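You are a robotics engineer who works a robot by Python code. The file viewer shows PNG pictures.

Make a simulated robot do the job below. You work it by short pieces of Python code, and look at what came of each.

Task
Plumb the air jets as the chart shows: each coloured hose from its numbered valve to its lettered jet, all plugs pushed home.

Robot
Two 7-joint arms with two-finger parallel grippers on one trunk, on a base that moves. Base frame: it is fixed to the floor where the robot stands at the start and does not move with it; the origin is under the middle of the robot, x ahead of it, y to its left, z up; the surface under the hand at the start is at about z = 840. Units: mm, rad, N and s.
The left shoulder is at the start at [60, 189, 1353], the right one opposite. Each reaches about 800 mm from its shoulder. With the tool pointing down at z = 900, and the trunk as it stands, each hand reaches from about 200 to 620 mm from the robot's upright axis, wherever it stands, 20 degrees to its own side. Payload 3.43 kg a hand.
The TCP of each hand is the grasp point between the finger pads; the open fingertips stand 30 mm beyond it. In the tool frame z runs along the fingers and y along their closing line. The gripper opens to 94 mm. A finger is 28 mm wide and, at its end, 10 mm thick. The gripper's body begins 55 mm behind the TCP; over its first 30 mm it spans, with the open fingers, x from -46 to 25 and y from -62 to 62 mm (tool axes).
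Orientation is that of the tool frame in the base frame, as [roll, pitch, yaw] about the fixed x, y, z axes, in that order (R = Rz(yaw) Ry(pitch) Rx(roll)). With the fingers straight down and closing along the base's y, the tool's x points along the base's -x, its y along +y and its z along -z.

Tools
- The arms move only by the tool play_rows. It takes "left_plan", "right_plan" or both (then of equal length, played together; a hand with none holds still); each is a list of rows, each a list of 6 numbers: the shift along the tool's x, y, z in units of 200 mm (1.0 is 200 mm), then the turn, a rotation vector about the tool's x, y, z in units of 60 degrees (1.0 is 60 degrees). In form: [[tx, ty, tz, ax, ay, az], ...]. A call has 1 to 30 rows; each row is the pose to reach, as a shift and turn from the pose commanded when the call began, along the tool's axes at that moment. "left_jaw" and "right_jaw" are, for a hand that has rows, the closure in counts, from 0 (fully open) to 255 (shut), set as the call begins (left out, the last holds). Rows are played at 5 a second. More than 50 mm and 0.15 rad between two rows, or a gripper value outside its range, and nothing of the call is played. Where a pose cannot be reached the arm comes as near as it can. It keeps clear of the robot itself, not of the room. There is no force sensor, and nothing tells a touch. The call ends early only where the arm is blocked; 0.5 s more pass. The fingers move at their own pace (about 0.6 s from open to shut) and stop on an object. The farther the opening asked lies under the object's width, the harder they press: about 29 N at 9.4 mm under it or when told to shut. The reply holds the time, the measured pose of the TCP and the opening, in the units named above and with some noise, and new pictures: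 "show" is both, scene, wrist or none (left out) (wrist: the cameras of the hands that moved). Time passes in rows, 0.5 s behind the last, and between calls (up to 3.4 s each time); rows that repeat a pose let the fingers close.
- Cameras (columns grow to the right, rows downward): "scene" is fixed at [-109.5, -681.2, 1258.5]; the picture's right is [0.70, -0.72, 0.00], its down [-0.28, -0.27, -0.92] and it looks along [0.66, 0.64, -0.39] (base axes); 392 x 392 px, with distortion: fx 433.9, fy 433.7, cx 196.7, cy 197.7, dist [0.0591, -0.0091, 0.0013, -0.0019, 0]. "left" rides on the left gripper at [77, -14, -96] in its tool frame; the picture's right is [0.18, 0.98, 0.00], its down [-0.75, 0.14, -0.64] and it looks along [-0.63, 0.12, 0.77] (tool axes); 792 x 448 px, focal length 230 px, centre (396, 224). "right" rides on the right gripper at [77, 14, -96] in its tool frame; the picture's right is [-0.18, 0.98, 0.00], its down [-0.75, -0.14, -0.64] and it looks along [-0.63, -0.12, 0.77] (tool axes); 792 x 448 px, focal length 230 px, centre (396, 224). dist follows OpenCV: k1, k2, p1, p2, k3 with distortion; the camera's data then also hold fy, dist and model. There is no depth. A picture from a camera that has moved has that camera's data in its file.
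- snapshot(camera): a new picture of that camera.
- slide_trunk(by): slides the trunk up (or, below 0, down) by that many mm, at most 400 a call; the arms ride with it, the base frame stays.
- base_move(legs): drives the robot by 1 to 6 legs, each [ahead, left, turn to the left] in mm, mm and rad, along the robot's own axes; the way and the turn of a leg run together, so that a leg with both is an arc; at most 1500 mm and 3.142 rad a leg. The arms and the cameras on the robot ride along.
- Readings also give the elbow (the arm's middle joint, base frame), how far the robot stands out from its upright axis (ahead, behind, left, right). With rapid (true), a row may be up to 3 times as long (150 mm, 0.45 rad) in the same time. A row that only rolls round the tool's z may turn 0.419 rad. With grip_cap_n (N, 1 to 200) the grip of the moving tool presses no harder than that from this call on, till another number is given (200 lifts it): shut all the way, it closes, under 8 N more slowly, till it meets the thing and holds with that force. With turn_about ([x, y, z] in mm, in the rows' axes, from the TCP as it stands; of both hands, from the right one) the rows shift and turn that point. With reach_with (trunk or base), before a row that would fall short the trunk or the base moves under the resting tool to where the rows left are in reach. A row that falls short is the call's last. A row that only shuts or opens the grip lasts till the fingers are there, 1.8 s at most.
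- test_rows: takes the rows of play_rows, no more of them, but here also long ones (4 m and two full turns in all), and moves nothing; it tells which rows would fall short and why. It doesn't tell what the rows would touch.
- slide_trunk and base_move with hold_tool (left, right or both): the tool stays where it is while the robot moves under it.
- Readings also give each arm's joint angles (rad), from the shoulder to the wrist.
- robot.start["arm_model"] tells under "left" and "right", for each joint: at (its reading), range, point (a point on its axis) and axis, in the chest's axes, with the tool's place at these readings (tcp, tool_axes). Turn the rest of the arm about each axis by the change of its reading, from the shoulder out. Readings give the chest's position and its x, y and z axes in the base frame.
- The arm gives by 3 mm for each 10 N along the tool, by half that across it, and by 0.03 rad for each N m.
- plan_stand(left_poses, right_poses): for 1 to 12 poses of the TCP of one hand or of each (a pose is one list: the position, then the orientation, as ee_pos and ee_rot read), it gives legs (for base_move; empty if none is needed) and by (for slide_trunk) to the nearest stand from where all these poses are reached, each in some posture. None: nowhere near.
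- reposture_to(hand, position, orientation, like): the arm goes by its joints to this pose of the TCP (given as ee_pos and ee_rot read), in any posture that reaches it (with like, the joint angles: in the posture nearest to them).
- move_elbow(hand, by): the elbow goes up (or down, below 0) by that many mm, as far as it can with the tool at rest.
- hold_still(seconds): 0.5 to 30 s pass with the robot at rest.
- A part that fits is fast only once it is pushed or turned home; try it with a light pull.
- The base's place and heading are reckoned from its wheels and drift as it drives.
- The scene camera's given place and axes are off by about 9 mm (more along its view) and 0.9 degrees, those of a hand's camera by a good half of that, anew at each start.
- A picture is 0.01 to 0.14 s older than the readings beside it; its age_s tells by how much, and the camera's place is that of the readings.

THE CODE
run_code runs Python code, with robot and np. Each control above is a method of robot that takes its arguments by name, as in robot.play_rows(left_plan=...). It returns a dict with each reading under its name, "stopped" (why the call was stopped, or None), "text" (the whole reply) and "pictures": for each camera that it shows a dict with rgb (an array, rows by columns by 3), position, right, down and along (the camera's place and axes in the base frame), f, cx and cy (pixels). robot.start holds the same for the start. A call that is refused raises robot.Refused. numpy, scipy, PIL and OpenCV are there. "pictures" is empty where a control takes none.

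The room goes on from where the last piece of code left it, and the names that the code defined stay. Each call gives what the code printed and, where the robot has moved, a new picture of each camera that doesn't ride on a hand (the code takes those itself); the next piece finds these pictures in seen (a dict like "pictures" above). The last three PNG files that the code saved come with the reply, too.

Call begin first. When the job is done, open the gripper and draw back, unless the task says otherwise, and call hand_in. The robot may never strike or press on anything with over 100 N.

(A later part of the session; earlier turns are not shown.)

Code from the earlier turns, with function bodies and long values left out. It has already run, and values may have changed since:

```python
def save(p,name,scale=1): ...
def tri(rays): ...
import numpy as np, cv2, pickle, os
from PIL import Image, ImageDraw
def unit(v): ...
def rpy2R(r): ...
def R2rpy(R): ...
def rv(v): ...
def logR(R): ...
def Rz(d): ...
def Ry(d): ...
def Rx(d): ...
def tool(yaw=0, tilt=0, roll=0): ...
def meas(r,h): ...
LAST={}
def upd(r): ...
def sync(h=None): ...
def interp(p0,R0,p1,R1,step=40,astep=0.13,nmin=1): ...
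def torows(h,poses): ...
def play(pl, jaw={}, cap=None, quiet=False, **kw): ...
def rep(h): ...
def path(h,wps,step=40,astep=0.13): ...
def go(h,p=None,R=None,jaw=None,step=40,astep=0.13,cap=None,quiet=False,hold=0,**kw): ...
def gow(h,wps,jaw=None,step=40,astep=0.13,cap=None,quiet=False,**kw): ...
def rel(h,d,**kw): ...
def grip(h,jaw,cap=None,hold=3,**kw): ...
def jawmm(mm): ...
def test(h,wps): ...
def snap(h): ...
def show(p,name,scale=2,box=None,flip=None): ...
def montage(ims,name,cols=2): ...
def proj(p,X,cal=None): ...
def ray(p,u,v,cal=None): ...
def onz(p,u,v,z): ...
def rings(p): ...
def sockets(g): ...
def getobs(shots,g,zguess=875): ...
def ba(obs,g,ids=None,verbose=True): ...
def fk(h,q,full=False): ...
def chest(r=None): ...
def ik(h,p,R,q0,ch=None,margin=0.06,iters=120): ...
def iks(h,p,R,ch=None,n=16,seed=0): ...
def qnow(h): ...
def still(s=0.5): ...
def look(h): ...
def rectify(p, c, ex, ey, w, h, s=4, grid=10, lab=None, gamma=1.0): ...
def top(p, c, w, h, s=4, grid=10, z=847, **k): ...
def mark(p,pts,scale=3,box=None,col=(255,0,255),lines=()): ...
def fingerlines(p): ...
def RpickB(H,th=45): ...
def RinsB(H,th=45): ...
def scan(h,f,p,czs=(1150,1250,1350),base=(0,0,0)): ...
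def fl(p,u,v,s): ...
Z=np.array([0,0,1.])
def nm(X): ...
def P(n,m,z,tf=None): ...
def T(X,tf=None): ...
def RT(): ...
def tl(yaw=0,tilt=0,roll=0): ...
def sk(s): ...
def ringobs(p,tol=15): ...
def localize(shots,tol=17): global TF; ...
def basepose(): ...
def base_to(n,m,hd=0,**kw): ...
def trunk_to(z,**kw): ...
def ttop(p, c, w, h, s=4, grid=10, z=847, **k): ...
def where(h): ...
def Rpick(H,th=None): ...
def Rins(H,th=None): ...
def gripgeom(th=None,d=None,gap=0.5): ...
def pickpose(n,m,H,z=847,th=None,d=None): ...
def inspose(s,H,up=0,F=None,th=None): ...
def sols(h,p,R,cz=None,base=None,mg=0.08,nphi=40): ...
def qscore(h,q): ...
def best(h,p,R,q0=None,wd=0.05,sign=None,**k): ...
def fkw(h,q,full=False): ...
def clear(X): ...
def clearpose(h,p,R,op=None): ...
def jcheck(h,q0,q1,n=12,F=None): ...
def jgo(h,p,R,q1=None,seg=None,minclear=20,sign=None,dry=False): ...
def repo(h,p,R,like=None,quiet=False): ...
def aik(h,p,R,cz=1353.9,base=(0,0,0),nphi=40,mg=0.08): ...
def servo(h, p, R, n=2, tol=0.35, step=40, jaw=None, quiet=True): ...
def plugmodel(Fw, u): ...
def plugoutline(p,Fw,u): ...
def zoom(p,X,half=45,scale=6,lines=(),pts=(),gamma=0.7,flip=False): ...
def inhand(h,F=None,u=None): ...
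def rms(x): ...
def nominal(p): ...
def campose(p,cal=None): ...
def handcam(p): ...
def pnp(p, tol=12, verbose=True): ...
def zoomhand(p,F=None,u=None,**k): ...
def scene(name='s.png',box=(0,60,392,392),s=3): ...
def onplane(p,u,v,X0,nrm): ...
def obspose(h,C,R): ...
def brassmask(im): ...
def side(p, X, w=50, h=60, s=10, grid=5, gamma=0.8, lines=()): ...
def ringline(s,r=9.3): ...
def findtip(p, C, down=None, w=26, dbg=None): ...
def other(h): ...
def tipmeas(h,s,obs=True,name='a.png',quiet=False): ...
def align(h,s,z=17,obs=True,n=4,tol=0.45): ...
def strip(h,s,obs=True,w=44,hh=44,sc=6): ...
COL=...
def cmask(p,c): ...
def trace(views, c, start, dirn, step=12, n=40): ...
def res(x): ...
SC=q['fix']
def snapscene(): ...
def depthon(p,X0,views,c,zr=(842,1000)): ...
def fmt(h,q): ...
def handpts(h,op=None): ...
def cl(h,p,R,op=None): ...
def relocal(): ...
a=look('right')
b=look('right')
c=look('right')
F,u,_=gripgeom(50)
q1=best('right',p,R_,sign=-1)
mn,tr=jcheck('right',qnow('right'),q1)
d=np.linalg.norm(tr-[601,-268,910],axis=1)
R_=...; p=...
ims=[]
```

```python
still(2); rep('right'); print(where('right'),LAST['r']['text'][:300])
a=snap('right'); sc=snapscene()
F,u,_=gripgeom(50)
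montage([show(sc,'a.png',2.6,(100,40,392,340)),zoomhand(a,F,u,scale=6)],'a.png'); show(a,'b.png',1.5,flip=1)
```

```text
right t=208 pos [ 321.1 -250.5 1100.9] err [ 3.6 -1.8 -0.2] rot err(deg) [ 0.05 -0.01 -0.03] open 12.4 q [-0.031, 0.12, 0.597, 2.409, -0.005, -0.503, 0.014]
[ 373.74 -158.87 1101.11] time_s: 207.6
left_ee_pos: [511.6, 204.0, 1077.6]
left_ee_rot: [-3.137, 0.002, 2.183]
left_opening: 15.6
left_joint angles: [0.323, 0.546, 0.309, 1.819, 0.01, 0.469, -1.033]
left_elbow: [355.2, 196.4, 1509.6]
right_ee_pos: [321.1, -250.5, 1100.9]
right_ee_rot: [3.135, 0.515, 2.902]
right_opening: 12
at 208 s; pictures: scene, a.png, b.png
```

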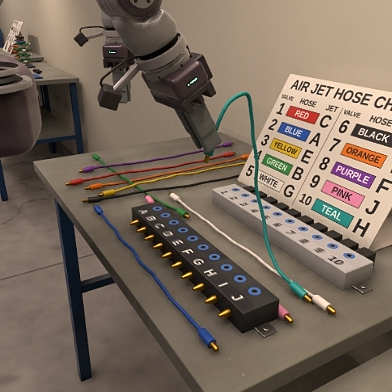

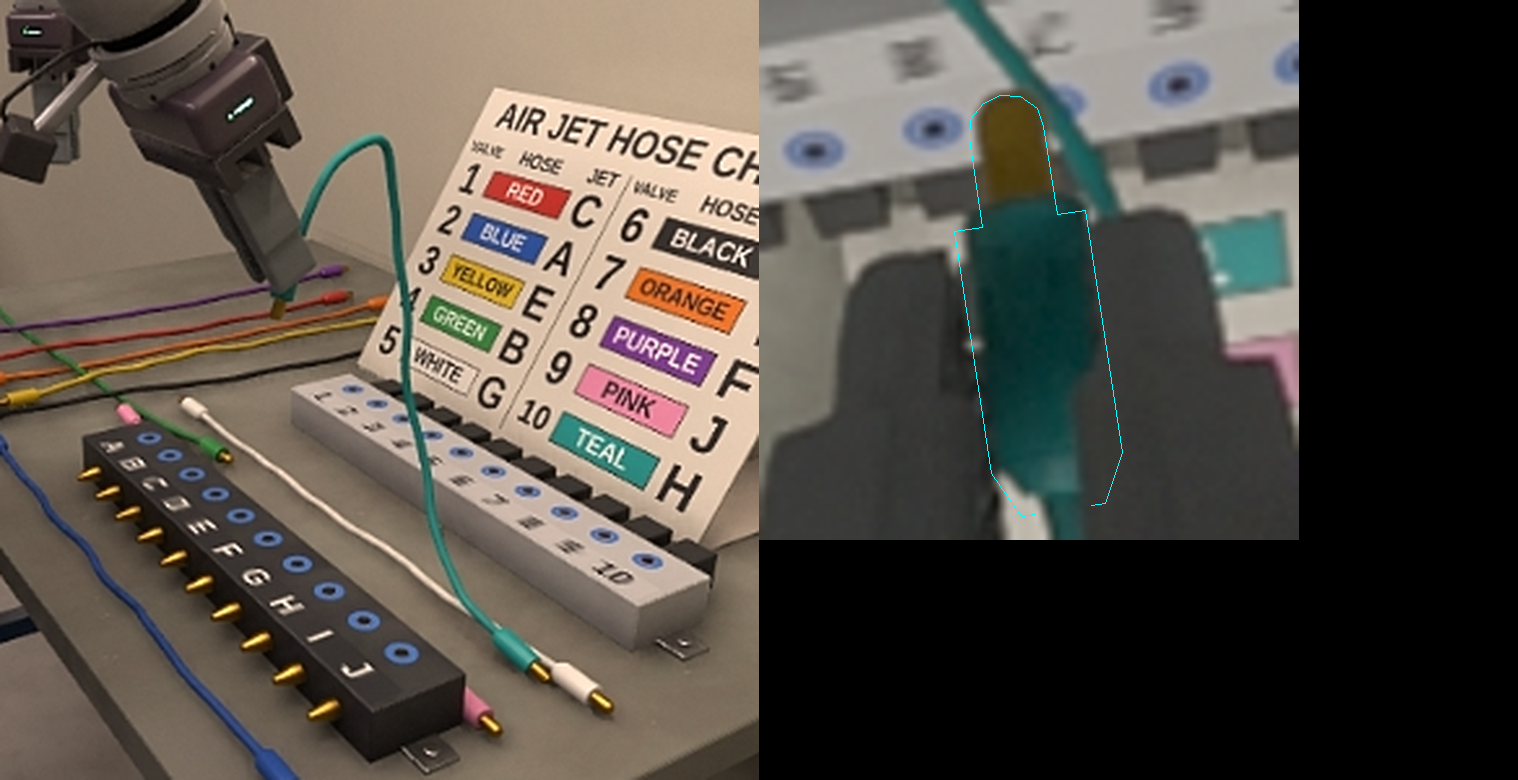

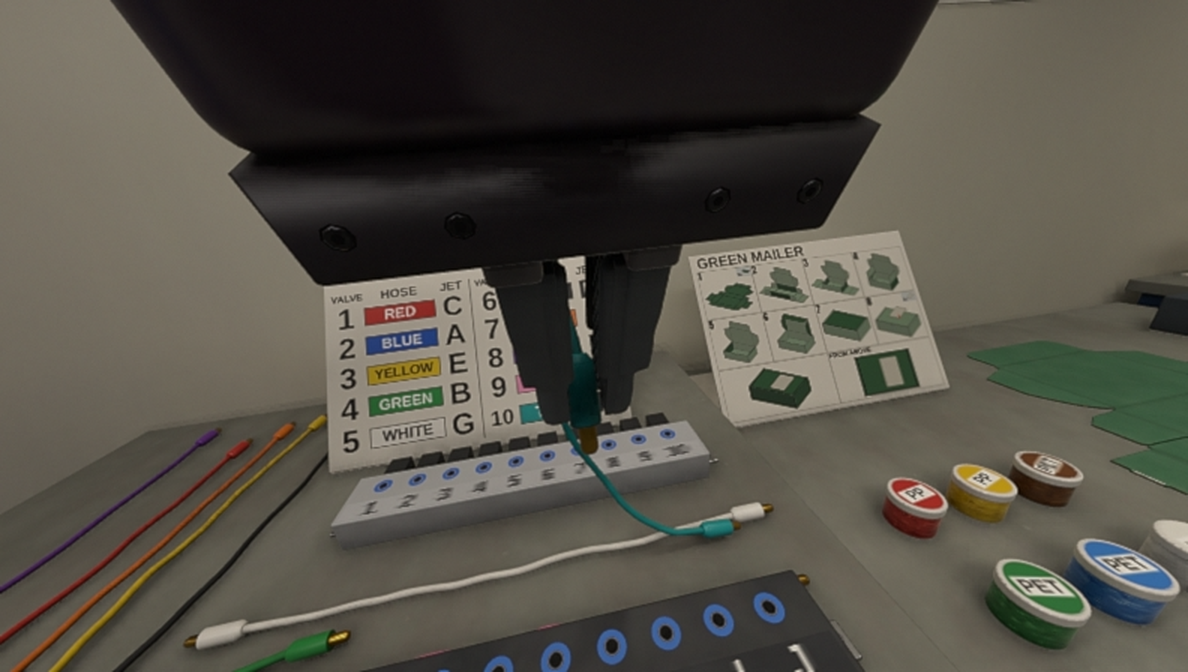

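```python
trunk_to(1400,hold_tool='both')
wps=[(P(420,-170,1200),tl(0,45)),(P(440,-60,1230),tl(40,50))]
print(test('right',wps))
gow('right',wps,step=15); still(3)
scene(box=(0,0,392,340),s=2.5)
```

```text
chest [  29.8   14.5 1370.4] None
every row is in reach
right t=215 pos [ 410.6 -170.5 1229.8] err [0.01 1.54 0.01] rot err(deg) [ 0.02 -0.27  0.06] open 12.4 q [-0.03, 0.192, 0.52, 2.281, -0.757, -0.768, 0.129]
at 218 s; pictures: scene, s.png
```

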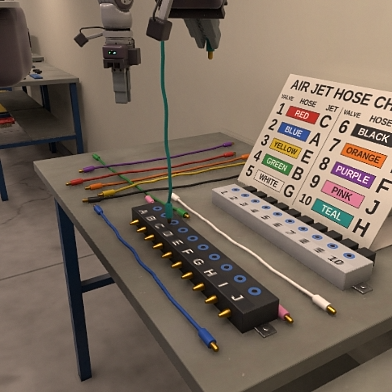

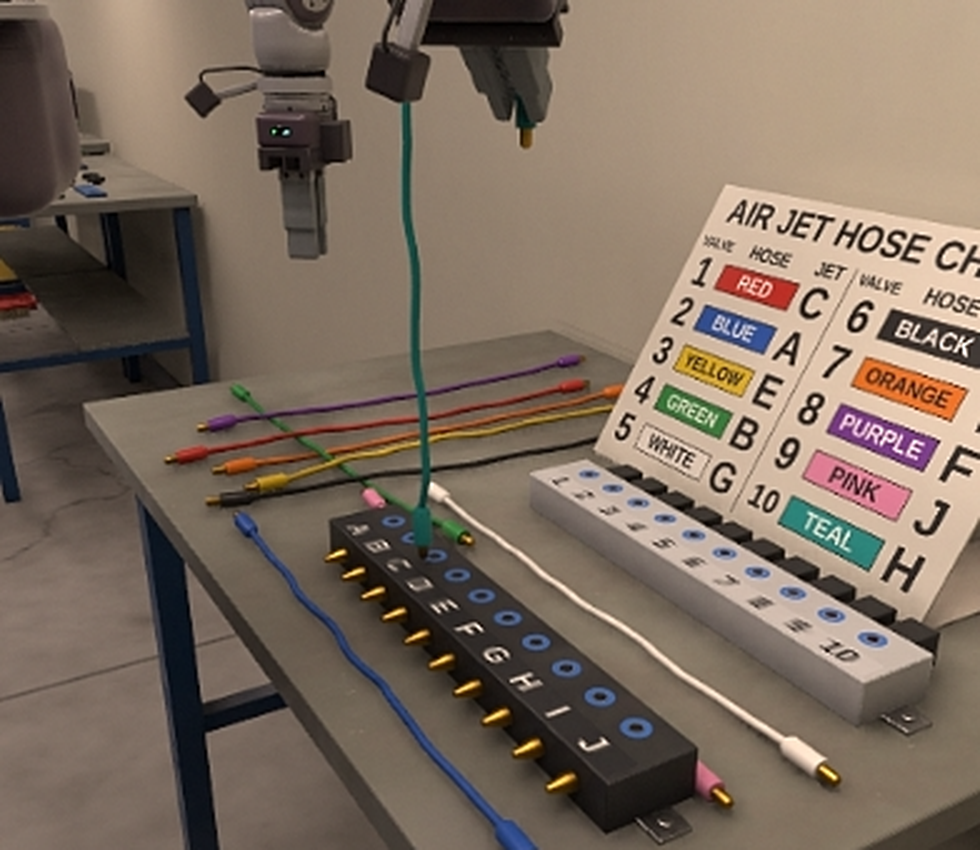

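```python
go('right',P(500,-60,1275),None,step=8); still(2)
F,u,_=gripgeom(35)
def takepose(X,H,back=0,inset=4,th=35,d=None):
    # pose whose pads sit on a hanging plug with face centre X (table coords), plug deeper in the pads by inset
    F,u,w=gripgeom(th,d); F=F+inset*w; R=Rins(H,th); return P(*X)-R@F+back*(R@w),R
grip('left',jawmm(60),hold=0,quiet=True)
p,R_=takepose((450,-10,945),-55,70); jgo('left',p,R_,sign=1); a=look('left'); sc=snapscene()
montage([show(sc,'a.png',2,(40,0,392,260)),show(a,'a.png',1.15,flip=1)],'a.png')
```

```text
right t=220 pos [ 469.5 -186.3 1274. ] err [ 0.93  1.19 -0.79] rot err(deg) [ 0.06 -0.18  0.15] open 12.4 q [-0.024, 0.251, 0.314, 2.161, -1.021, -0.597, 0.461]
jgo [ 0.32  0.79  0.25  1.81  0.02  0.29 -1.04] -> [-0.21  0.99  0.61  1.8   2.57  0.82  2.9 ] {'table': 107, 'jets': 69, 'valves': 136, 'tubs': 442, 'wall': 400, 'chart': 273}
left t=230 pos [404.  -44.4 980. ] err [ 1.12 -0.92  0.11] rot err(deg) [-0.17  0.12  0.11] open 60.4 q [-0.201, 0.986, 0.604, 1.813, 2.571, 0.822, 2.896]
at 231 s; pictures: scene, a.png
```

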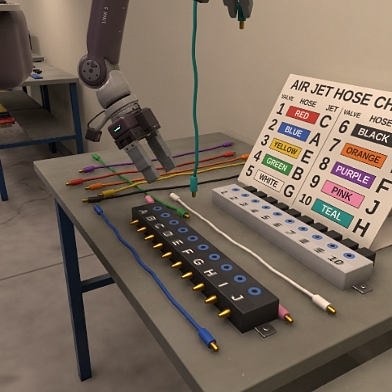

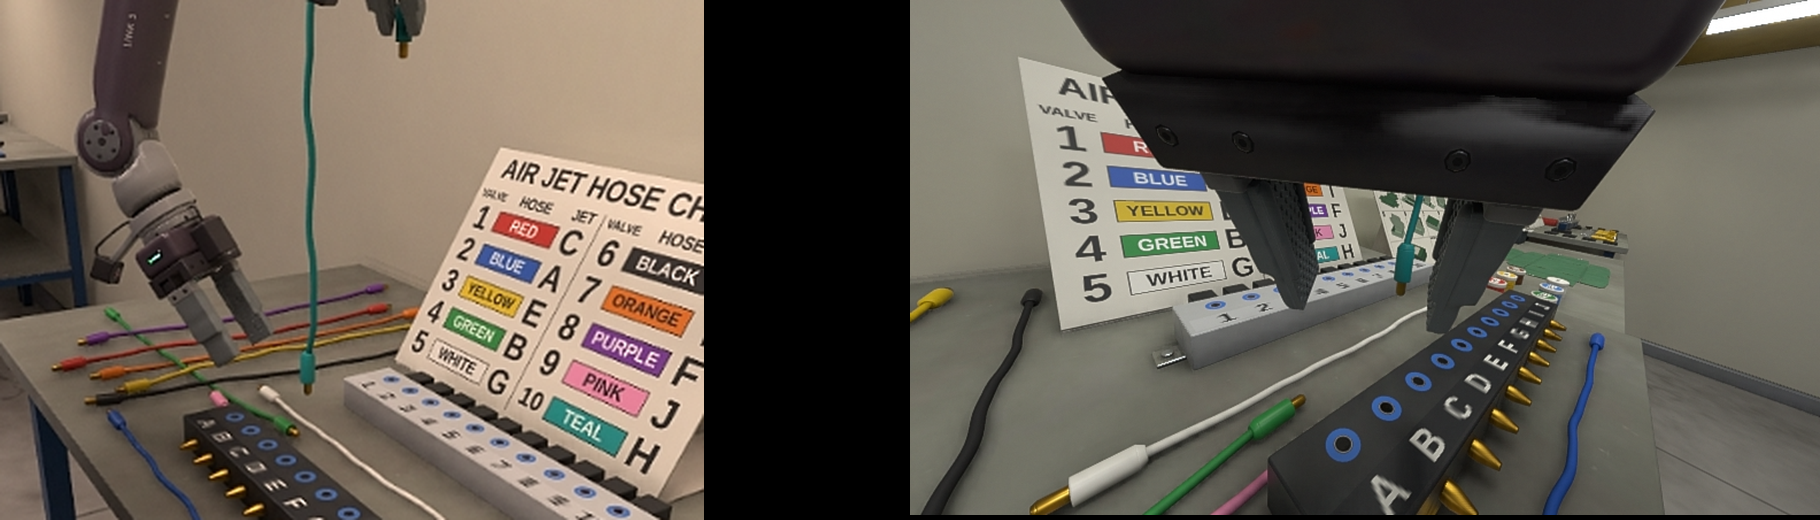

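```python
lib15=r'''
from scipy.ndimage import map_coordinates as mc, distance_transform_edt as edt
from scipy.optimize import minimize
def snapscene():
    p=snap('scene'); p['fix']=(P(*SC[0]),RT()@SC[1],SC[2]); return p
def takepose(X,H,back=0,inset=4,th=35,d=None):
    F,u,w=gripgeom(th,d); F=F+inset*w; R=Rins(H,th); return P(*X)-R@F+back*(R@w),R
def sg(x): return 1/(1+np.exp(-np.clip(x,-30,30)))
def soft(p,c):
    k=('soft',c)
    if k in p: return p[k]
    im=cv2.resize(p['rgb'],None,fx=2,fy=2,interpolation=cv2.INTER_CUBIC).astype(np.float32)/255
    if p['cam']=='scene': im=np.clip(im*np.array([0.88,1.0,1.14],np.float32),0,1)
    hsv=cv2.cvtColor(im,cv2.COLOR_RGB2HSV); H,S,V=hsv[...,0],hsv[...,1],hsv[...,2]; S=S*V/(V+0.03)
    if c=='black': m=sg((0.2-V)/0.025)*sg((0.3-S)/0.05)
    elif c=='white': m=sg((V-0.5)/0.04)*sg((0.25-S)/0.04)
    else:
        lo,hi=(28,56) if c=='brass' else COL[c]; dh=np.abs((H-(lo+hi)/2+180)%360-180)
        m=sg(((hi-lo)/2+6-dh)/2.5)*sg((S-{'pink':0.2,'brass':0.42,'yellow':0.45,'orange':0.45}.get(c,0.33))/0.06)
    p[k]=m.astype(np.float32); return p[k]
def plugscore(views,c,Fw,u,blur):
    tot=0
    for p in views:
        o=campose(p)[0]; v=unit(Fw-o); s=unit(np.cross(u,v)); e=np.cross(v,s); e=e*np.sign(e@u); px=np.linalg.norm(Fw-o)/p['f']; dl=max(1.0,0.9*px)*blur
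        a=np.linspace(-23,-4,8)[:,None]; t=np.linspace(6,9.5,3)[:,None]; an=np.linspace(-1.2,1.2,5)[:,None]; rd=np.cos(an)*e+np.sin(an)*s
        def smp(m,X):
            uv=proj(p,X)*2-0.5; return mc(m,[uv[:,1],uv[:,0]],order=1)
        B=soft(p,c); Tm=soft(p,'brass'); sc=0
        for sn in (1,-1):
            for q in (0.5,1):
                sc+=(smp(B,Fw+a*u+sn*(7-q*dl)*s)-smp(B,Fw+a*u+sn*(7+q*dl)*s)).mean()/4
                sc+=(smp(Tm,Fw+t*u+sn*(3.7-min(q*dl,3.7))*s)-smp(Tm,Fw+t*u+sn*(3.7+q*dl)*s)).mean()/6
        for q in (0.5,1): sc+=(smp(Tm,Fw+9.7*u+rd*(3.7-min(q*dl,3.7)))-smp(Tm,Fw+9.7*u+rd*(3.7+q*dl))).mean()/3
        tot+=sc*(0.5 if p['cam']=='scene' else 1)
    return tot
def fitplug(views,c,F0,u0,flat=False,span=12,aspan=0.25,n=500,z=847):
    # F0,u0 in table coords; returns face centre and axis in table coords
    rng=np.random.default_rng(1); F0=np.array(F0,float); u0=unit(u0); e1=unit(np.cross(u0,Z) if abs(u0[2])<0.9 else np.cross(u0,[1,0,0])); e2=np.cross(u0,e1)
    def un(x):
        if flat: return np.array([F0[0]+x[0],F0[1]+x[1],z]),unit(u0+e1*x[2]/30)
        return F0+x[:3],unit(u0+e1*x[3]/30+e2*x[4]/30)
    def f(x,b): F,u=un(x); return -plugscore(views,c,P(*F),RT()@u,b)
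    k=3 if flat else 5; sp=np.array([span,span,aspan*30] if flat else [span]*3+[aspan*15]*2)
    X=np.r_[np.zeros((1,k)),rng.uniform(-1,1,(n,k))*sp]; e=[f(x,3) for x in X]; res=[]
    for j in np.argsort(e)[:3]:
        x=X[j]
        for b,st in ((3,3),(1.3,1)): r=minimize(f,x,args=(b,),method='Nelder-Mead',options=dict(initial_simplex=np.r_[[x],x+st*np.eye(k)],xatol=0.05,fatol=1e-3,maxfev=350)); x=r.x
        res.append((r.fun,x))
    fv,x=min(res,key=lambda r:r[0]); F,u=un(x)
    print(c,'face',F,'axis',u,'heading %.1f'%np.degrees(np.arctan2(u[1],u[0])),'score %.2f'%(-fv),[round(plugscore([v],c,P(*F),RT()@u,1.3),2) for v in views])
    return F,u
def plugview(views,F,u,name='a.png',size=330):
    ims=[]
    for p in views:
        X=P(*(F-9*u)); o=campose(p)[0]; d=unit(X-o); up=-RT()@u; ex=unit(np.cross(d,up)); ey=np.cross(ex,d); s=size/80
        I=rectify(p,X,ex,ey,80,80,s,0,gamma=0.8); dr=ImageDraw.Draw(I)
        for l in plugoutline(p,P(*F),RT()@u):
            Y=np.array(l); Y=o+(Y-o)*(((X-o)@d)/((Y-o)@d))[:,None]; dr.line([((y-X)@ex*s+size/2,size/2-(y-X)@ey*s) for y in Y],fill=(255,0,255))
        ims.append(I)
    if name: montage(ims,name,len(ims))
    return ims
def pix3(pairs): 
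    X,e=tri([ray(p,u,v) for p,u,v in pairs]); return T(X),np.round(e,1)
'''
open('lib15.py','w').write(lib15); exec(lib15)
X0,e=pix3([(a,792-(1403-910)/1.15,448-283/1.15),(sc,40+308/2,382/2)]); print(X0,e)
p,R_=takepose((450,-10,945),-85,60); q1=best('left',p,R_,q0=np.array([0,1,.6,1.8,-.6,-.8,0]),sign=-1); jgo('left',p,R_,q1)
b=pnp(look('left')); sc2=snapscene()
Fh,uh=fitplug([pnp(a),b,sc2],'teal',X0,[0,0,-1]); plugview([a,b,sc2],Fh,uh)
```

```text
[438.25 -23.4  940.85] [0.7 0.7]
jgo [-0.2   0.98  0.6   1.82  2.57  0.82  2.9 ] -> [-0.07  1.05  0.51  1.51 -1.52 -0.6   0.13] {'table': 65, 'jets': 48, 'valves': 79, 'tubs': 437, 'wall': 388, 'chart': 210}
left t=242 pos [447.9 -50.8 980.8] err [ 1.28 -1.5   0.91] rot err(deg) [ 0.27 -0.08  0.05] open 60.4 q [-0.075, 1.049, 0.517, 1.506, -1.508, -0.599, 0.12]
pnp left rings [14, 13, 12, 11, 10, 2, 1, 0] shift [-0.82 -1.39  0.49] [ 0.14 -0.12  0.03] rms px 0.11
pnp left rings [11, 10, 2, 1, 0] shift [-0.68 -0.58  0.02] [ 0.1   0.07 -0.02] rms px 0.06
teal face [437.75 -24.08 942.56] axis [ 0.    0.01 -1.  ] heading 87.9 score 4.79 [np.float32(1.84), np.float32(1.92), np.float32(1.02)]
at 243 s; pictures: scene, a.png
```

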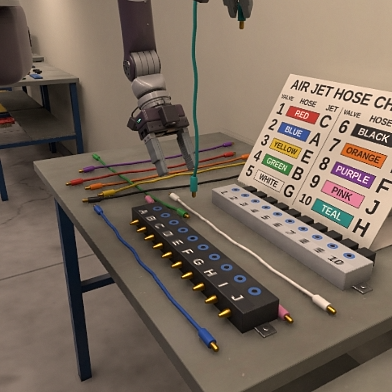

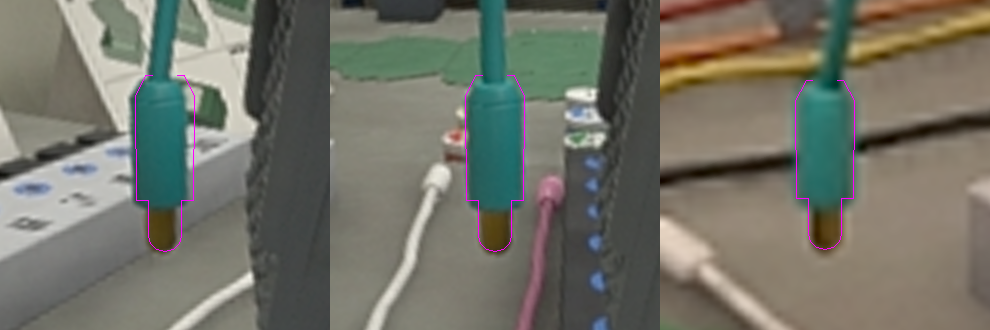

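```python
p,R_=takepose(Fh,-85,30,d=19.5); go('left',p,R_,jaw=jawmm(40),step=15,quiet=True)
p,R_=takepose(Fh,-85,0,d=19.5); go('left',p,R_,step=8,hold=1)
F,u,w=gripgeom(35,19.5); FL=F+4*w
a=look('left'); grip('left',255,hold=5); b=look('left')
montage([zoomhand(s,FL,u,scale=4) for s in (a,b)]+[zoom(snapscene(),P(*Fh),45,4)],'a.png',3)
```

```text
left t=250 pos [ 420.6 -118.9  978.4] err [-0.21 -0.05  0.01] rot err(deg) [-0.01 -0.02  0.04] open 40.2 q [-0.281, 1.054, 0.529, 1.466, -1.333, -0.581, 0.155]
left t=252 pos [ 421.1 -118.8  978.5] err [0.29 0.05 0.11] rot err(deg) [ 0.01  0.07 -0.02] open 12.6 q [-0.279, 1.054, 0.527, 1.466, -1.337, -0.581, 0.159]
at 253 s; pictures: scene, a.png
```

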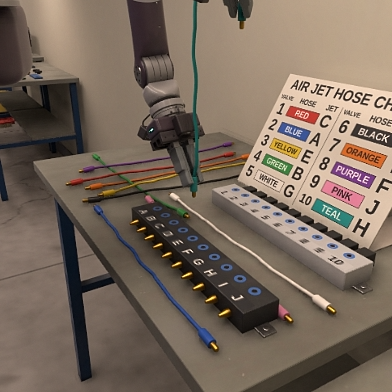

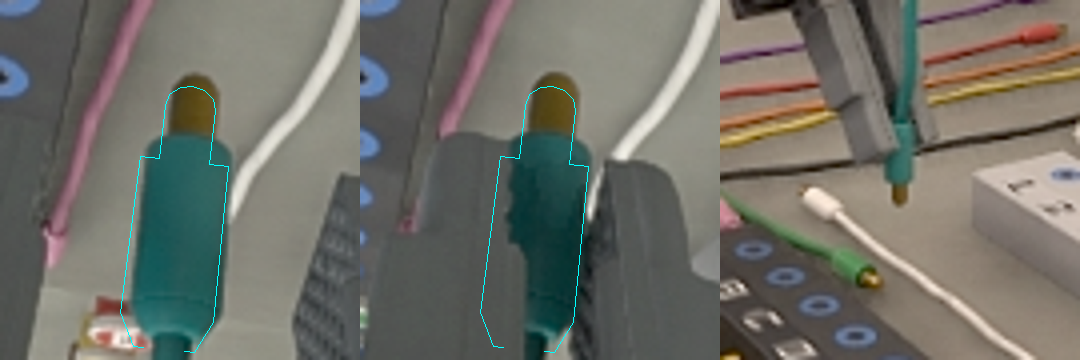

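```python
PAIRS=[('teal',10,'H'),('pink',9,'J'),('purple',8,'F'),('orange',7,'I'),('black',6,'D'),('white',5,'G'),('green',4,'B'),('yellow',3,'E'),('blue',2,'A'),('red',1,'C')]
for base in [(30,-100),(50,-80),(60,-50)]:
  for cz in (1270,1330):
    print(base,cz)
    for H in (-60,-75): print('   L',H,fmt('left',best('left',*inspose(10,H),cz=cz,base=base,wd=0.1,sign=-1)))
    print('   R',fmt('right',best('right',*inspose('H',0,th=50),cz=cz,base=base,wd=0.02,sign=-1)))
```

```text
(30, -100) 1270
   L -60 [-0.49  1.38  0.08  1.07 -1.79 -0.31  1.33] s=0.25
   L -75 [-0.44  1.44  0.13  0.83 -2.14 -0.55  1.44] s=0.40
   R [-0.63  0.76  1.15  1.69  0.5  -1.26  0.28] s=0.40
(30, -100) 1330
   L -60 [-0.49  1.51  0.3   0.66 -1.98 -0.34  1.53] s=0.27
   L -75 [-0.44  1.7   0.09  0.54 -2.23 -0.59  1.54] s=0.40
   R [-0.63  1.01  1.15  1.45  0.5  -1.26  0.28] s=0.40
(50, -80) 1270
   L -60 [-0.55  1.27  0.31  0.96 -1.77 -0.28  1.36] s=0.23
   L -75 [-0.49  1.47 -0.    1.   -2.03 -0.49  1.36] s=0.39
   R [-0.6   0.62  1.4   1.58  0.47 -1.27  0.27] s=0.25
(50, -80) 1330
   L -60 [-0.55  1.51  0.22  0.81 -1.77 -0.28  1.36] s=0.23
   L -75 [-0.49  1.63  0.14  0.63 -2.13 -0.52  1.48] s=0.40
   R [-0.6   0.89  1.4   1.31  0.47 -1.27  0.27] s=0.26
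(60, -50) 1270
   L -60 [-0.61  1.4   0.05  1.08 -1.74 -0.25  1.38] s=0.20
   L -75 [-0.55  1.4   0.22  0.78 -2.13 -0.48  1.52] s=0.39
   R None
(60, -50) 1330
   L -60 [-0.61  1.51  0.29  0.66 -1.98 -0.27  1.63] s=0.22
   L -75 [-0.55  1.65  0.18  0.49 -2.23 -0.52  1.64] s=0.40
   R None
at 253 s; pictures: none, as the robot has not moved
```

```python
def facepose(X,H,F,th): R=Rins(H,th); return P(*X)-R@F,R
FR=gripgeom(50)[0]
go('right',*facepose((470,-200,1150),35,FR,50),step=15)
ims=[show(snapscene(),'a.png',2,(40,0,392,340))]
pl={'right':path('right',[facepose((400,-160,1010),10,FR,50)],12),'left':path('left',[facepose((590,-20,990),-80,FL,35)],12)}
play(pl); still(1)
ims.append(show(snapscene(),'a.png',2,(40,0,392,340))); montage(ims,'a.png')
```

```text
right t=260 pos [ 379.8 -321.9 1180.7] err [ 0.22  1.88 -1.6 ] rot err(deg) [0.13 0.15 0.05] open 12.4 q [0.522, 0.464, 0.435, 2.169, -1.192, -0.845, 0.091]
right t=264 pos [ 321.8 -254.9 1041.8] err [ 1.01  1.26 -0.5 ] rot err(deg) [ 0.05 -0.08  0.15] open 12.4 q [0.161, 0.794, 0.958, 1.997, -0.257, -1.457, -0.19]
left t=264 pos [ 566.5 -153.4 1024.9] err [-0.9   0.52 -0.93] rot err(deg) [ 0.06  0.07 -0.04] open 12.6 q [-0.195, 1.314, 0.068, 1.187, -2.035, -0.644, 0.998]
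at 265 s; pictures: scene, a.png
```

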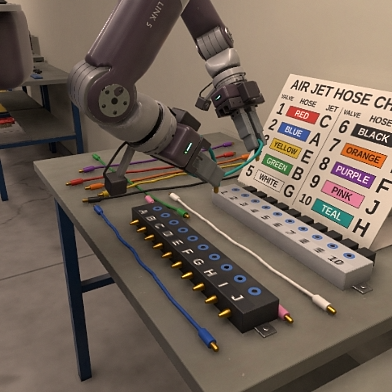

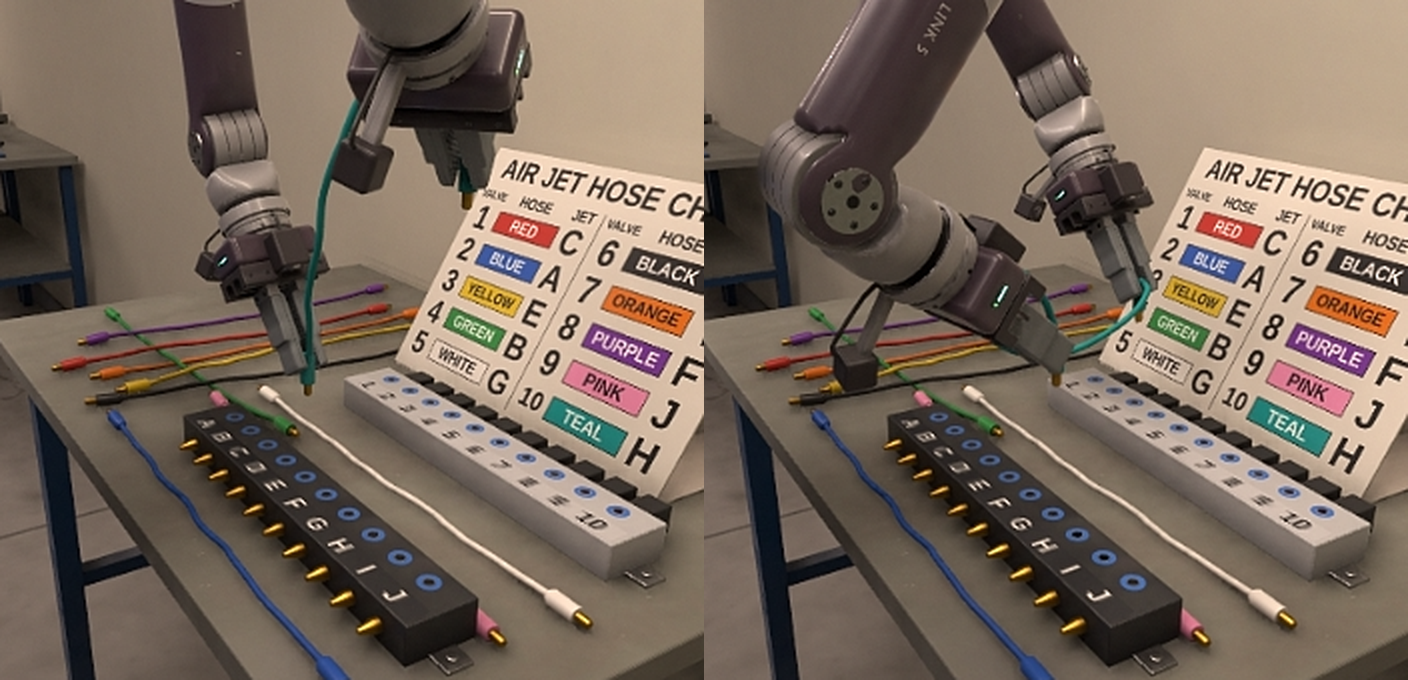

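```python
pl={'right':path('right',[facepose((440,-90,940),0,FR,50)],8),'left':path('left',[facepose((570,-20,1230),-75,FL,35)],12)}
play(pl); still(1)
ims=[show(snapscene(),'a.png',2,(40,0,392,340))]; montage(ims+[show(snap('right'),'a.png',1,flip=1)],'a.png')
```

```text
right t=270 pos [ 378.4 -192.5  971.1] err [ 0.16  1.96 -1.2 ] rot err(deg) [0.1  0.13 0.24] open 12.4 q [-0.428, 1.038, 0.867, 1.682, 0.333, -1.288, 0.187]
left t=270 pos [ 546.5 -149.2 1265. ] err [ 0.01 -0.5  -0.83] rot err(deg) [-0.12  0.07  0.12] open 12.6 q [-0.216, 0.719, -0.016, 1.583, -2.285, -0.74, 1.431]
at 271 s; pictures: scene, a.png
```

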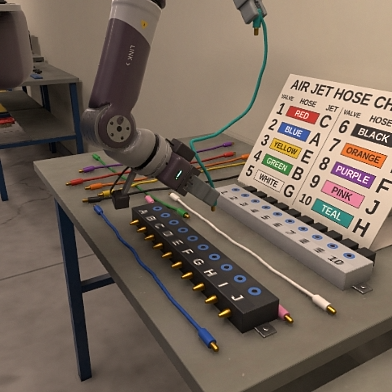

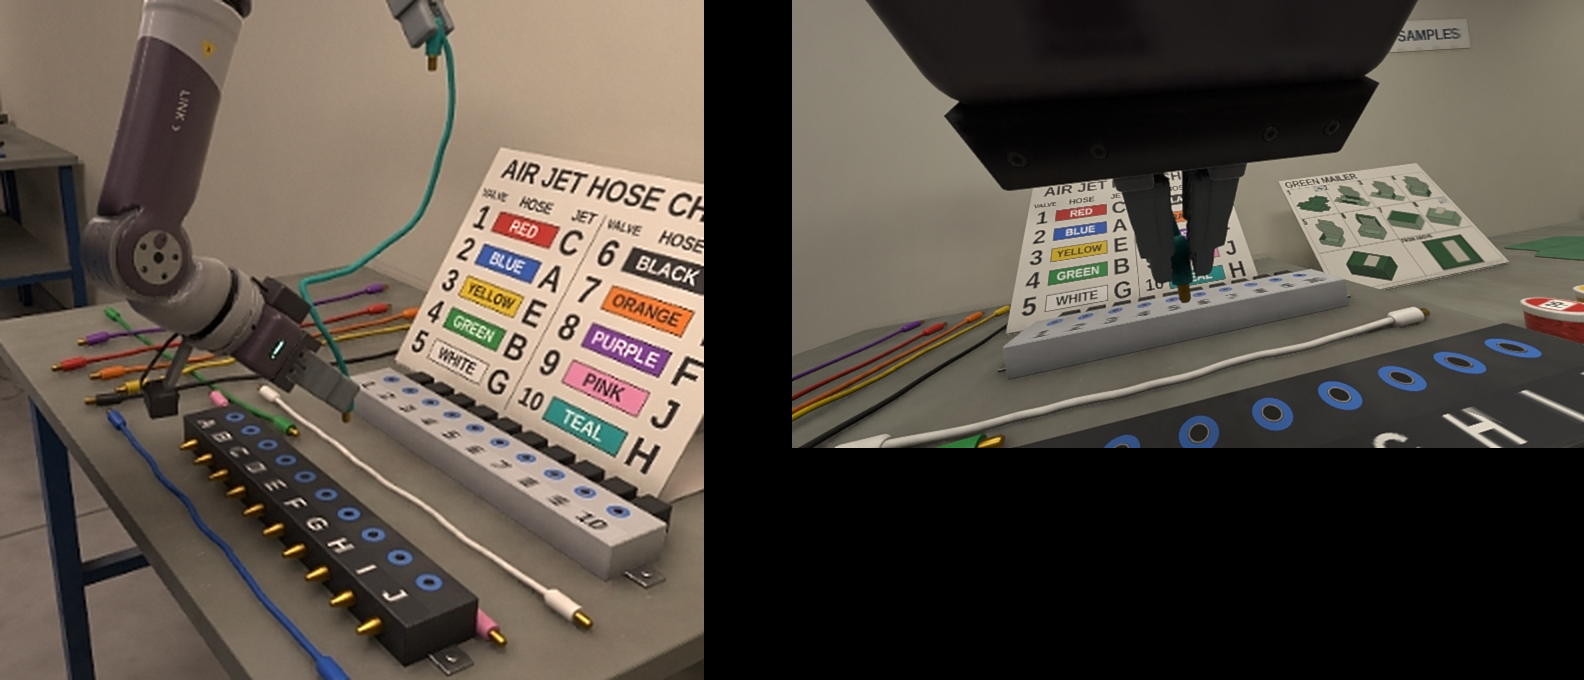

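```python
rel('left',[0,0,45],step=8); rel('right',RT()@[25,0,0],step=8)
grip('right',jawmm(50),hold=4)
go('right',*takepose((440,-90,935),0,60),step=12); still(4)
sc=snapscene(); a=snap('right')
montage([show(sc,'a.png',2,(40,0,392,340)),show(a,'a.png',1,flip=1)],'a.png')
```

```text
left t=272 pos [ 545.9 -148.7 1310.5] err [-0.59  0.   -0.33] rot err(deg) [-0.12  0.07  0.12] open 12.6 q [-0.216, 0.668, -0.059, 1.559, -2.374, -0.824, 1.557]
right t=274 pos [ 402.6 -200.8  971.5] err [ 0.2  0.1 -0.8] rot err(deg) [0.1  0.13 0.13] open 12.4 q [-0.375, 1.038, 0.826, 1.649, 0.302, -1.225, 0.143]
right t=275 pos [ 402.9 -200.3  971.7] err [ 0.5  0.6 -0.6] rot err(deg) [0.1  0.13 0.13] open 50.4 q [-0.377, 1.038, 0.824, 1.649, 0.302, -1.222, 0.143]
right t=277 pos [ 327.  -181.5  969.2] err [-0.33 -0.62 -0.69] rot err(deg) [-0.15 -0.44  0.15] open 50.4 q [-0.456, 0.935, 0.871, 1.827, 0.293, -1.08, 0.237]
at 281 s; pictures: scene, a.png
```

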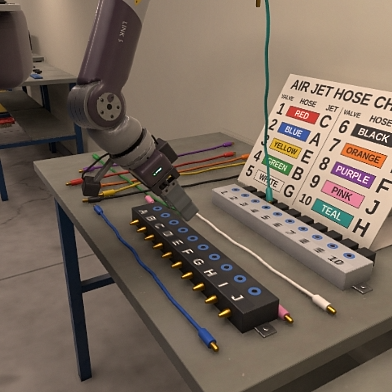

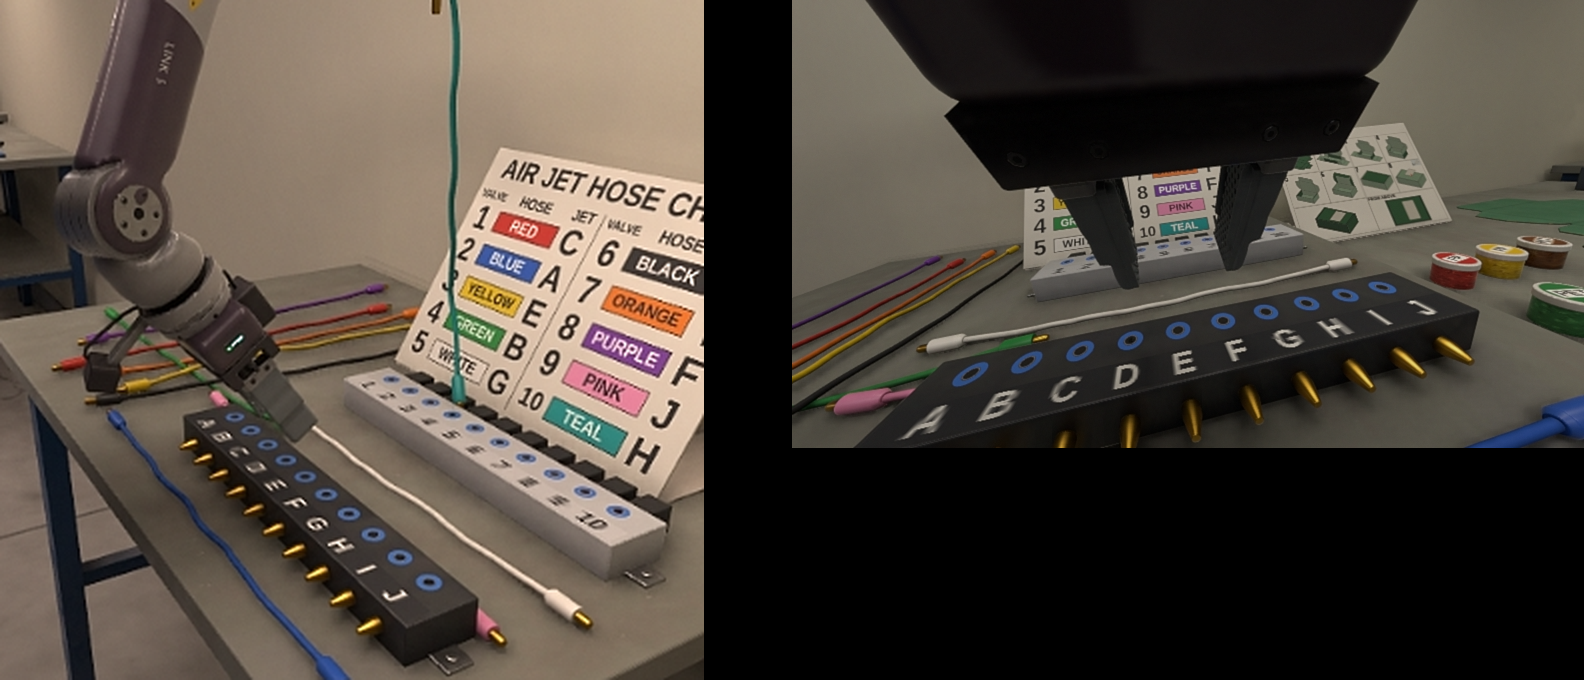

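```python
def fp(X,R,F): return P(*X)-R@F,R
R0=Rins(-75); Rt=rv(RT()@np.array([np.cos(np.radians(250)),np.sin(np.radians(250)),0])*np.radians(50))@R0
print(RT().T@Rt@gripgeom(35)[1])
wps=[fp((580,-20,1320),R0,FL),fp((600,-20,1330),Rt,FL)]; print(test('left',wps))
gow('left',wps,step=10,astep=0.06); still(2)
ims=[show(snapscene(),'a.png',2,(100,0,392,260))]
go('left',*fp((560,-40,1315),R0,FL),step=8,astep=0.05); still(3)
ims.append(show(snapscene(),'a.png',2,(100,0,392,260))); ims.append(show(snap('right'),'a.png',1.5,(200,100,600,448),flip=1)); montage(ims,'a.png',3)
```

```text
[ 0.72 -0.26 -0.64]
every row is in reach
left t=285 pos [ 556.1 -141.9 1344.8] err [ 0.21  0.86 -0.17] rot err(deg) [-0.01 -0.11 -0.09] open 12.6 q [-0.148, 0.384, 0.36, 1.841, -0.927, -0.906, -0.258]
left t=292 pos [ 532.5 -166.3 1350.3] err [ 0.83 -0.85 -0.53] rot err(deg) [-0.07  0.03 -0.08] open 12.6 q [-0.262, 0.63, -0.108, 1.557, -2.428, -0.862, 1.67]
at 295 s; pictures: scene, a.png
```

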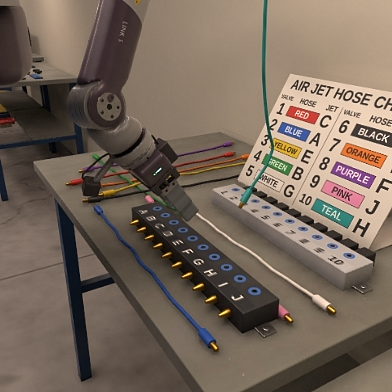

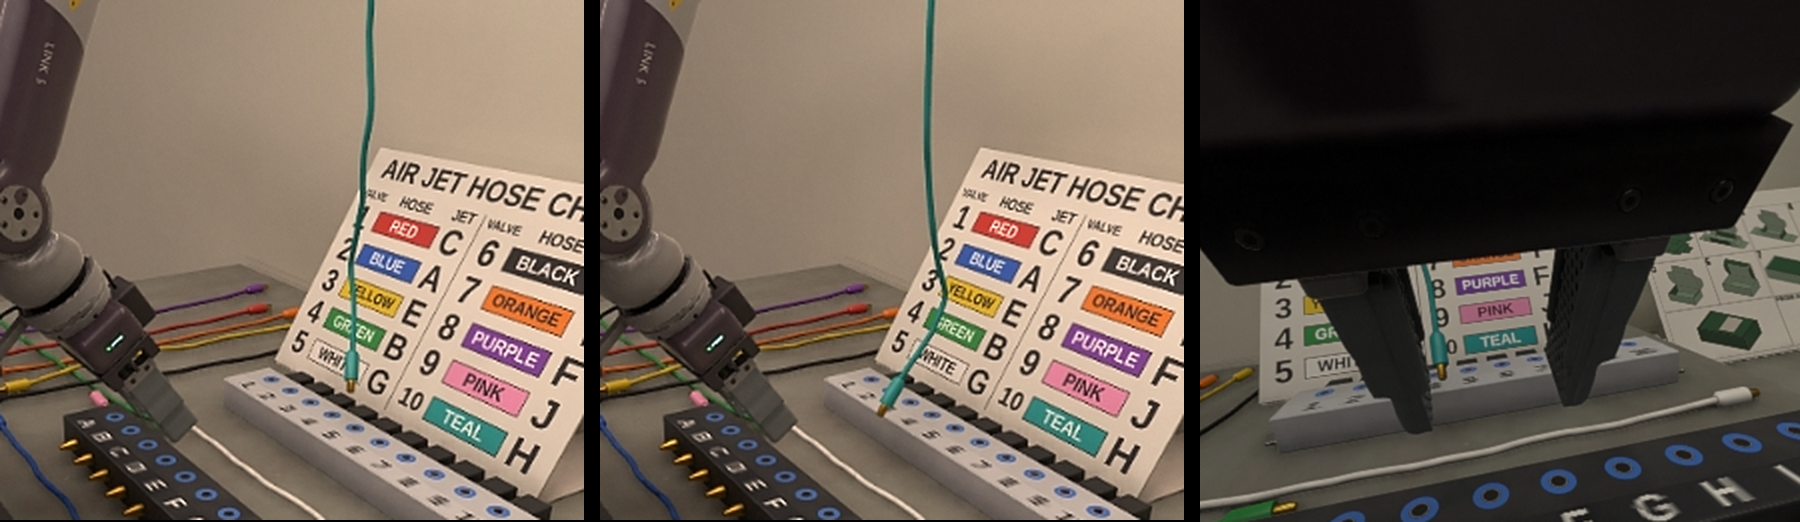

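```python
still(1); a=snap('left'); sc=snapscene(); b=snap('right'); rep('left'); print(where('left'))
print(pix3([(sc,100+(883-600)/2,412/2),(b,600-(1441-1200)/1.5,448-376/1.5)]))
montage([zoomhand(a,FL,gripgeom(35)[1],scale=5),show(a,'a.png',1,flip=1)],'a.png'); show(sc,'b.png',2,(100,0,392,260))
```

```text
left t=296 pos [ 532.2 -166.3 1350.3] err [ 0.53 -0.85 -0.53] rot err(deg) [ 0.11  0.12 -0.09] open 12.6 q [-0.264, 0.63, -0.108, 1.555, -2.429, -0.864, 1.674]
[ 556.02  -23.13 1350.51]
(array([527.19, -58.75, 902.05]), array([0.9, 0.9]))
at 296 s; pictures: scene, a.png, b.png
```

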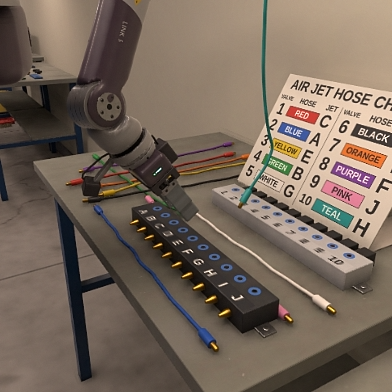

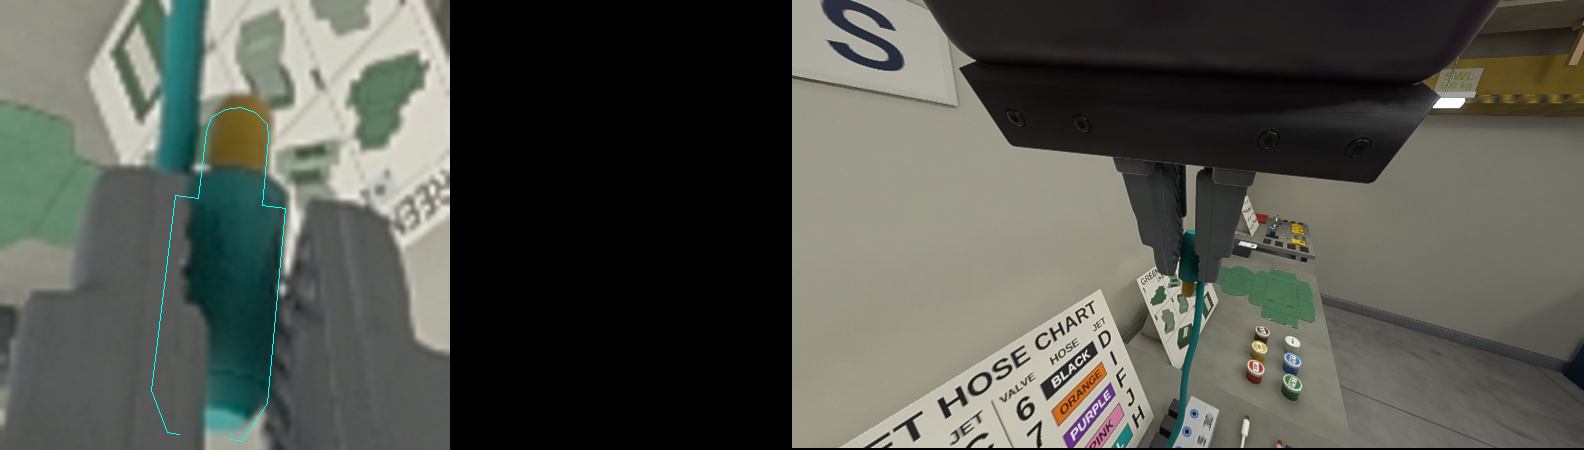

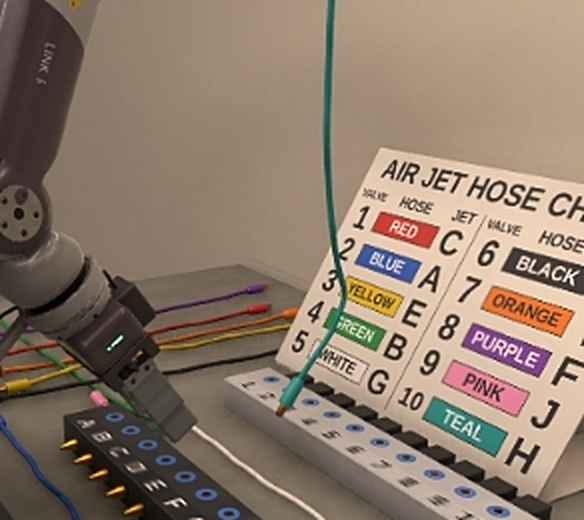

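```python
go('left',*fp((520,-70,1340),R0,FL),step=8); still(4)
sc=snapscene(); b=pnp(snap('right'))
montage([show(sc,'a.png',2,(100,0,392,260)),show(b,'a.png',1.5,(200,100,600,448),flip=1)],'a.png')
```

```text
left t=297 pos [ 485.1 -185.  1374.1] err [-0.19 -0.87 -1.73] rot err(deg) [ 0.11  0.12 -0.09] open 12.6 q [-0.354, 0.515, -0.106, 1.656, -2.449, -0.822, 1.766]
pnp right rings [9, 8, 7, 6, 5, 4, 3, 2, 1, 0] shift [-0.26  0.53  0.37] [-0.15  0.02  0.07] rms px 0.04
at 302 s; pictures: scene, a.png
```

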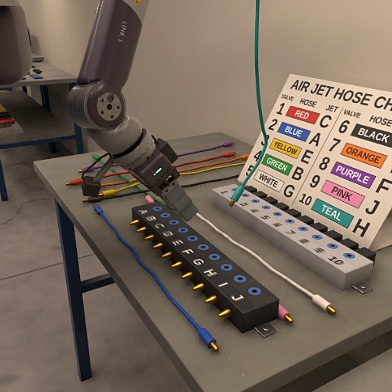

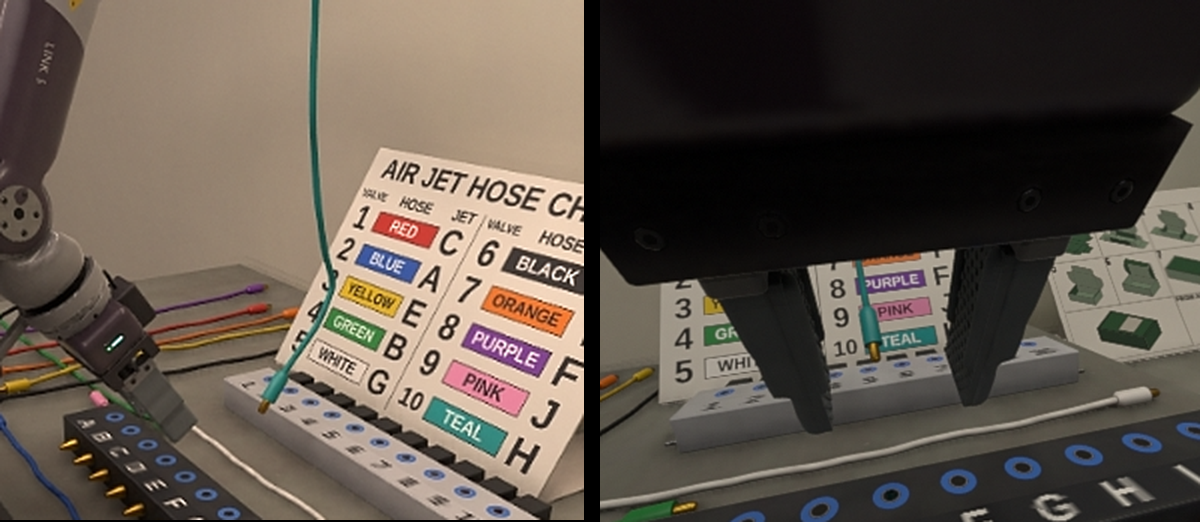

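```python
lib16=r'''
def fp(X,R,F): return P(*X)-R@F,R
def Raxis(u,H,th=35):
    # tool orientation whose plug axis lies along u (table coords), hand on the side opposite to heading H
    u=unit(u); hh=-np.array([np.cos(np.radians(H)),np.sin(np.radians(H)),0]); w=unit(hh-(hh@u)*u)
    _,ut,wt=gripgeom(th); return RT()@np.array([u,w,np.cross(u,w)]).T@np.array([ut,wt,np.cross(ut,wt)])
FA=gripgeom(35,19.5)[0]+4*gripgeom(35)[2]
def takepose2(X,u,H,back=0):
    R=Raxis(u,H); return P(*X)-R@FA+back*(R@gripgeom(35)[2]),R
def flipped(p,u,v,box,s): return (p,box[2]-u/s,box[3]-v/s)
'''
open('lib16.py','w').write(lib16); exec(lib16)
bx=(200,100,600,448)
X0,e=pix3([(sc,100+268/2,399/2),flipped(b,872-600,341,bx,1.5)]); X1,_=pix3([(sc,100+283/2,372/2),flipped(b,867-600,308,bx,1.5)]); print(X0,e,unit(X0-X1))
Fh,uh=fitplug([b,sc],'teal',X0,X0-X1)
p,R_=takepose2(Fh,uh,10,55); print(cl('right',p,R_),test('right',[(p,R_)])); go('right',p,R_,step=20)
b2=pnp(look('right')); sc=snapscene(); Fh,uh=fitplug([b,b2,sc],'teal',Fh,uh,span=5); plugview([b,b2,sc],Fh,uh)
```

```text
[487.54 -87.4  937.99] [0.6 0.6] [-0.58 -0.   -0.82]
teal face [486.99 -88.   936.41] axis [-0.53  0.03 -0.84] heading 176.8 score 2.73 [np.float32(1.71), np.float32(1.02)]
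{} every row is in reach
right t=305 pos [ 404.7 -215.5 1004. ] err [ 0.27  1.77 -0.38] rot err(deg) [0.04 0.   0.2 ] open 50.4 q [-0.093, 1.197, -0.127, 2.007, -1.644, -0.148, 1.571]
pnp right rings [19, 18, 15, 14, 13, 9, 8, 7, 6, 5, 4, 3, 2, 1, 0] shift [-2.04 -1.26  0.07] [-0.1  -0.32 -0.03] rms px 0.13
teal face [488.14 -88.56 935.46] axis [-0.58  0.   -0.82] heading 179.6 score 4.08 [np.float32(1.43), np.float32(1.81), np.float32(0.85)]
at 306 s; pictures: scene, a.png
```

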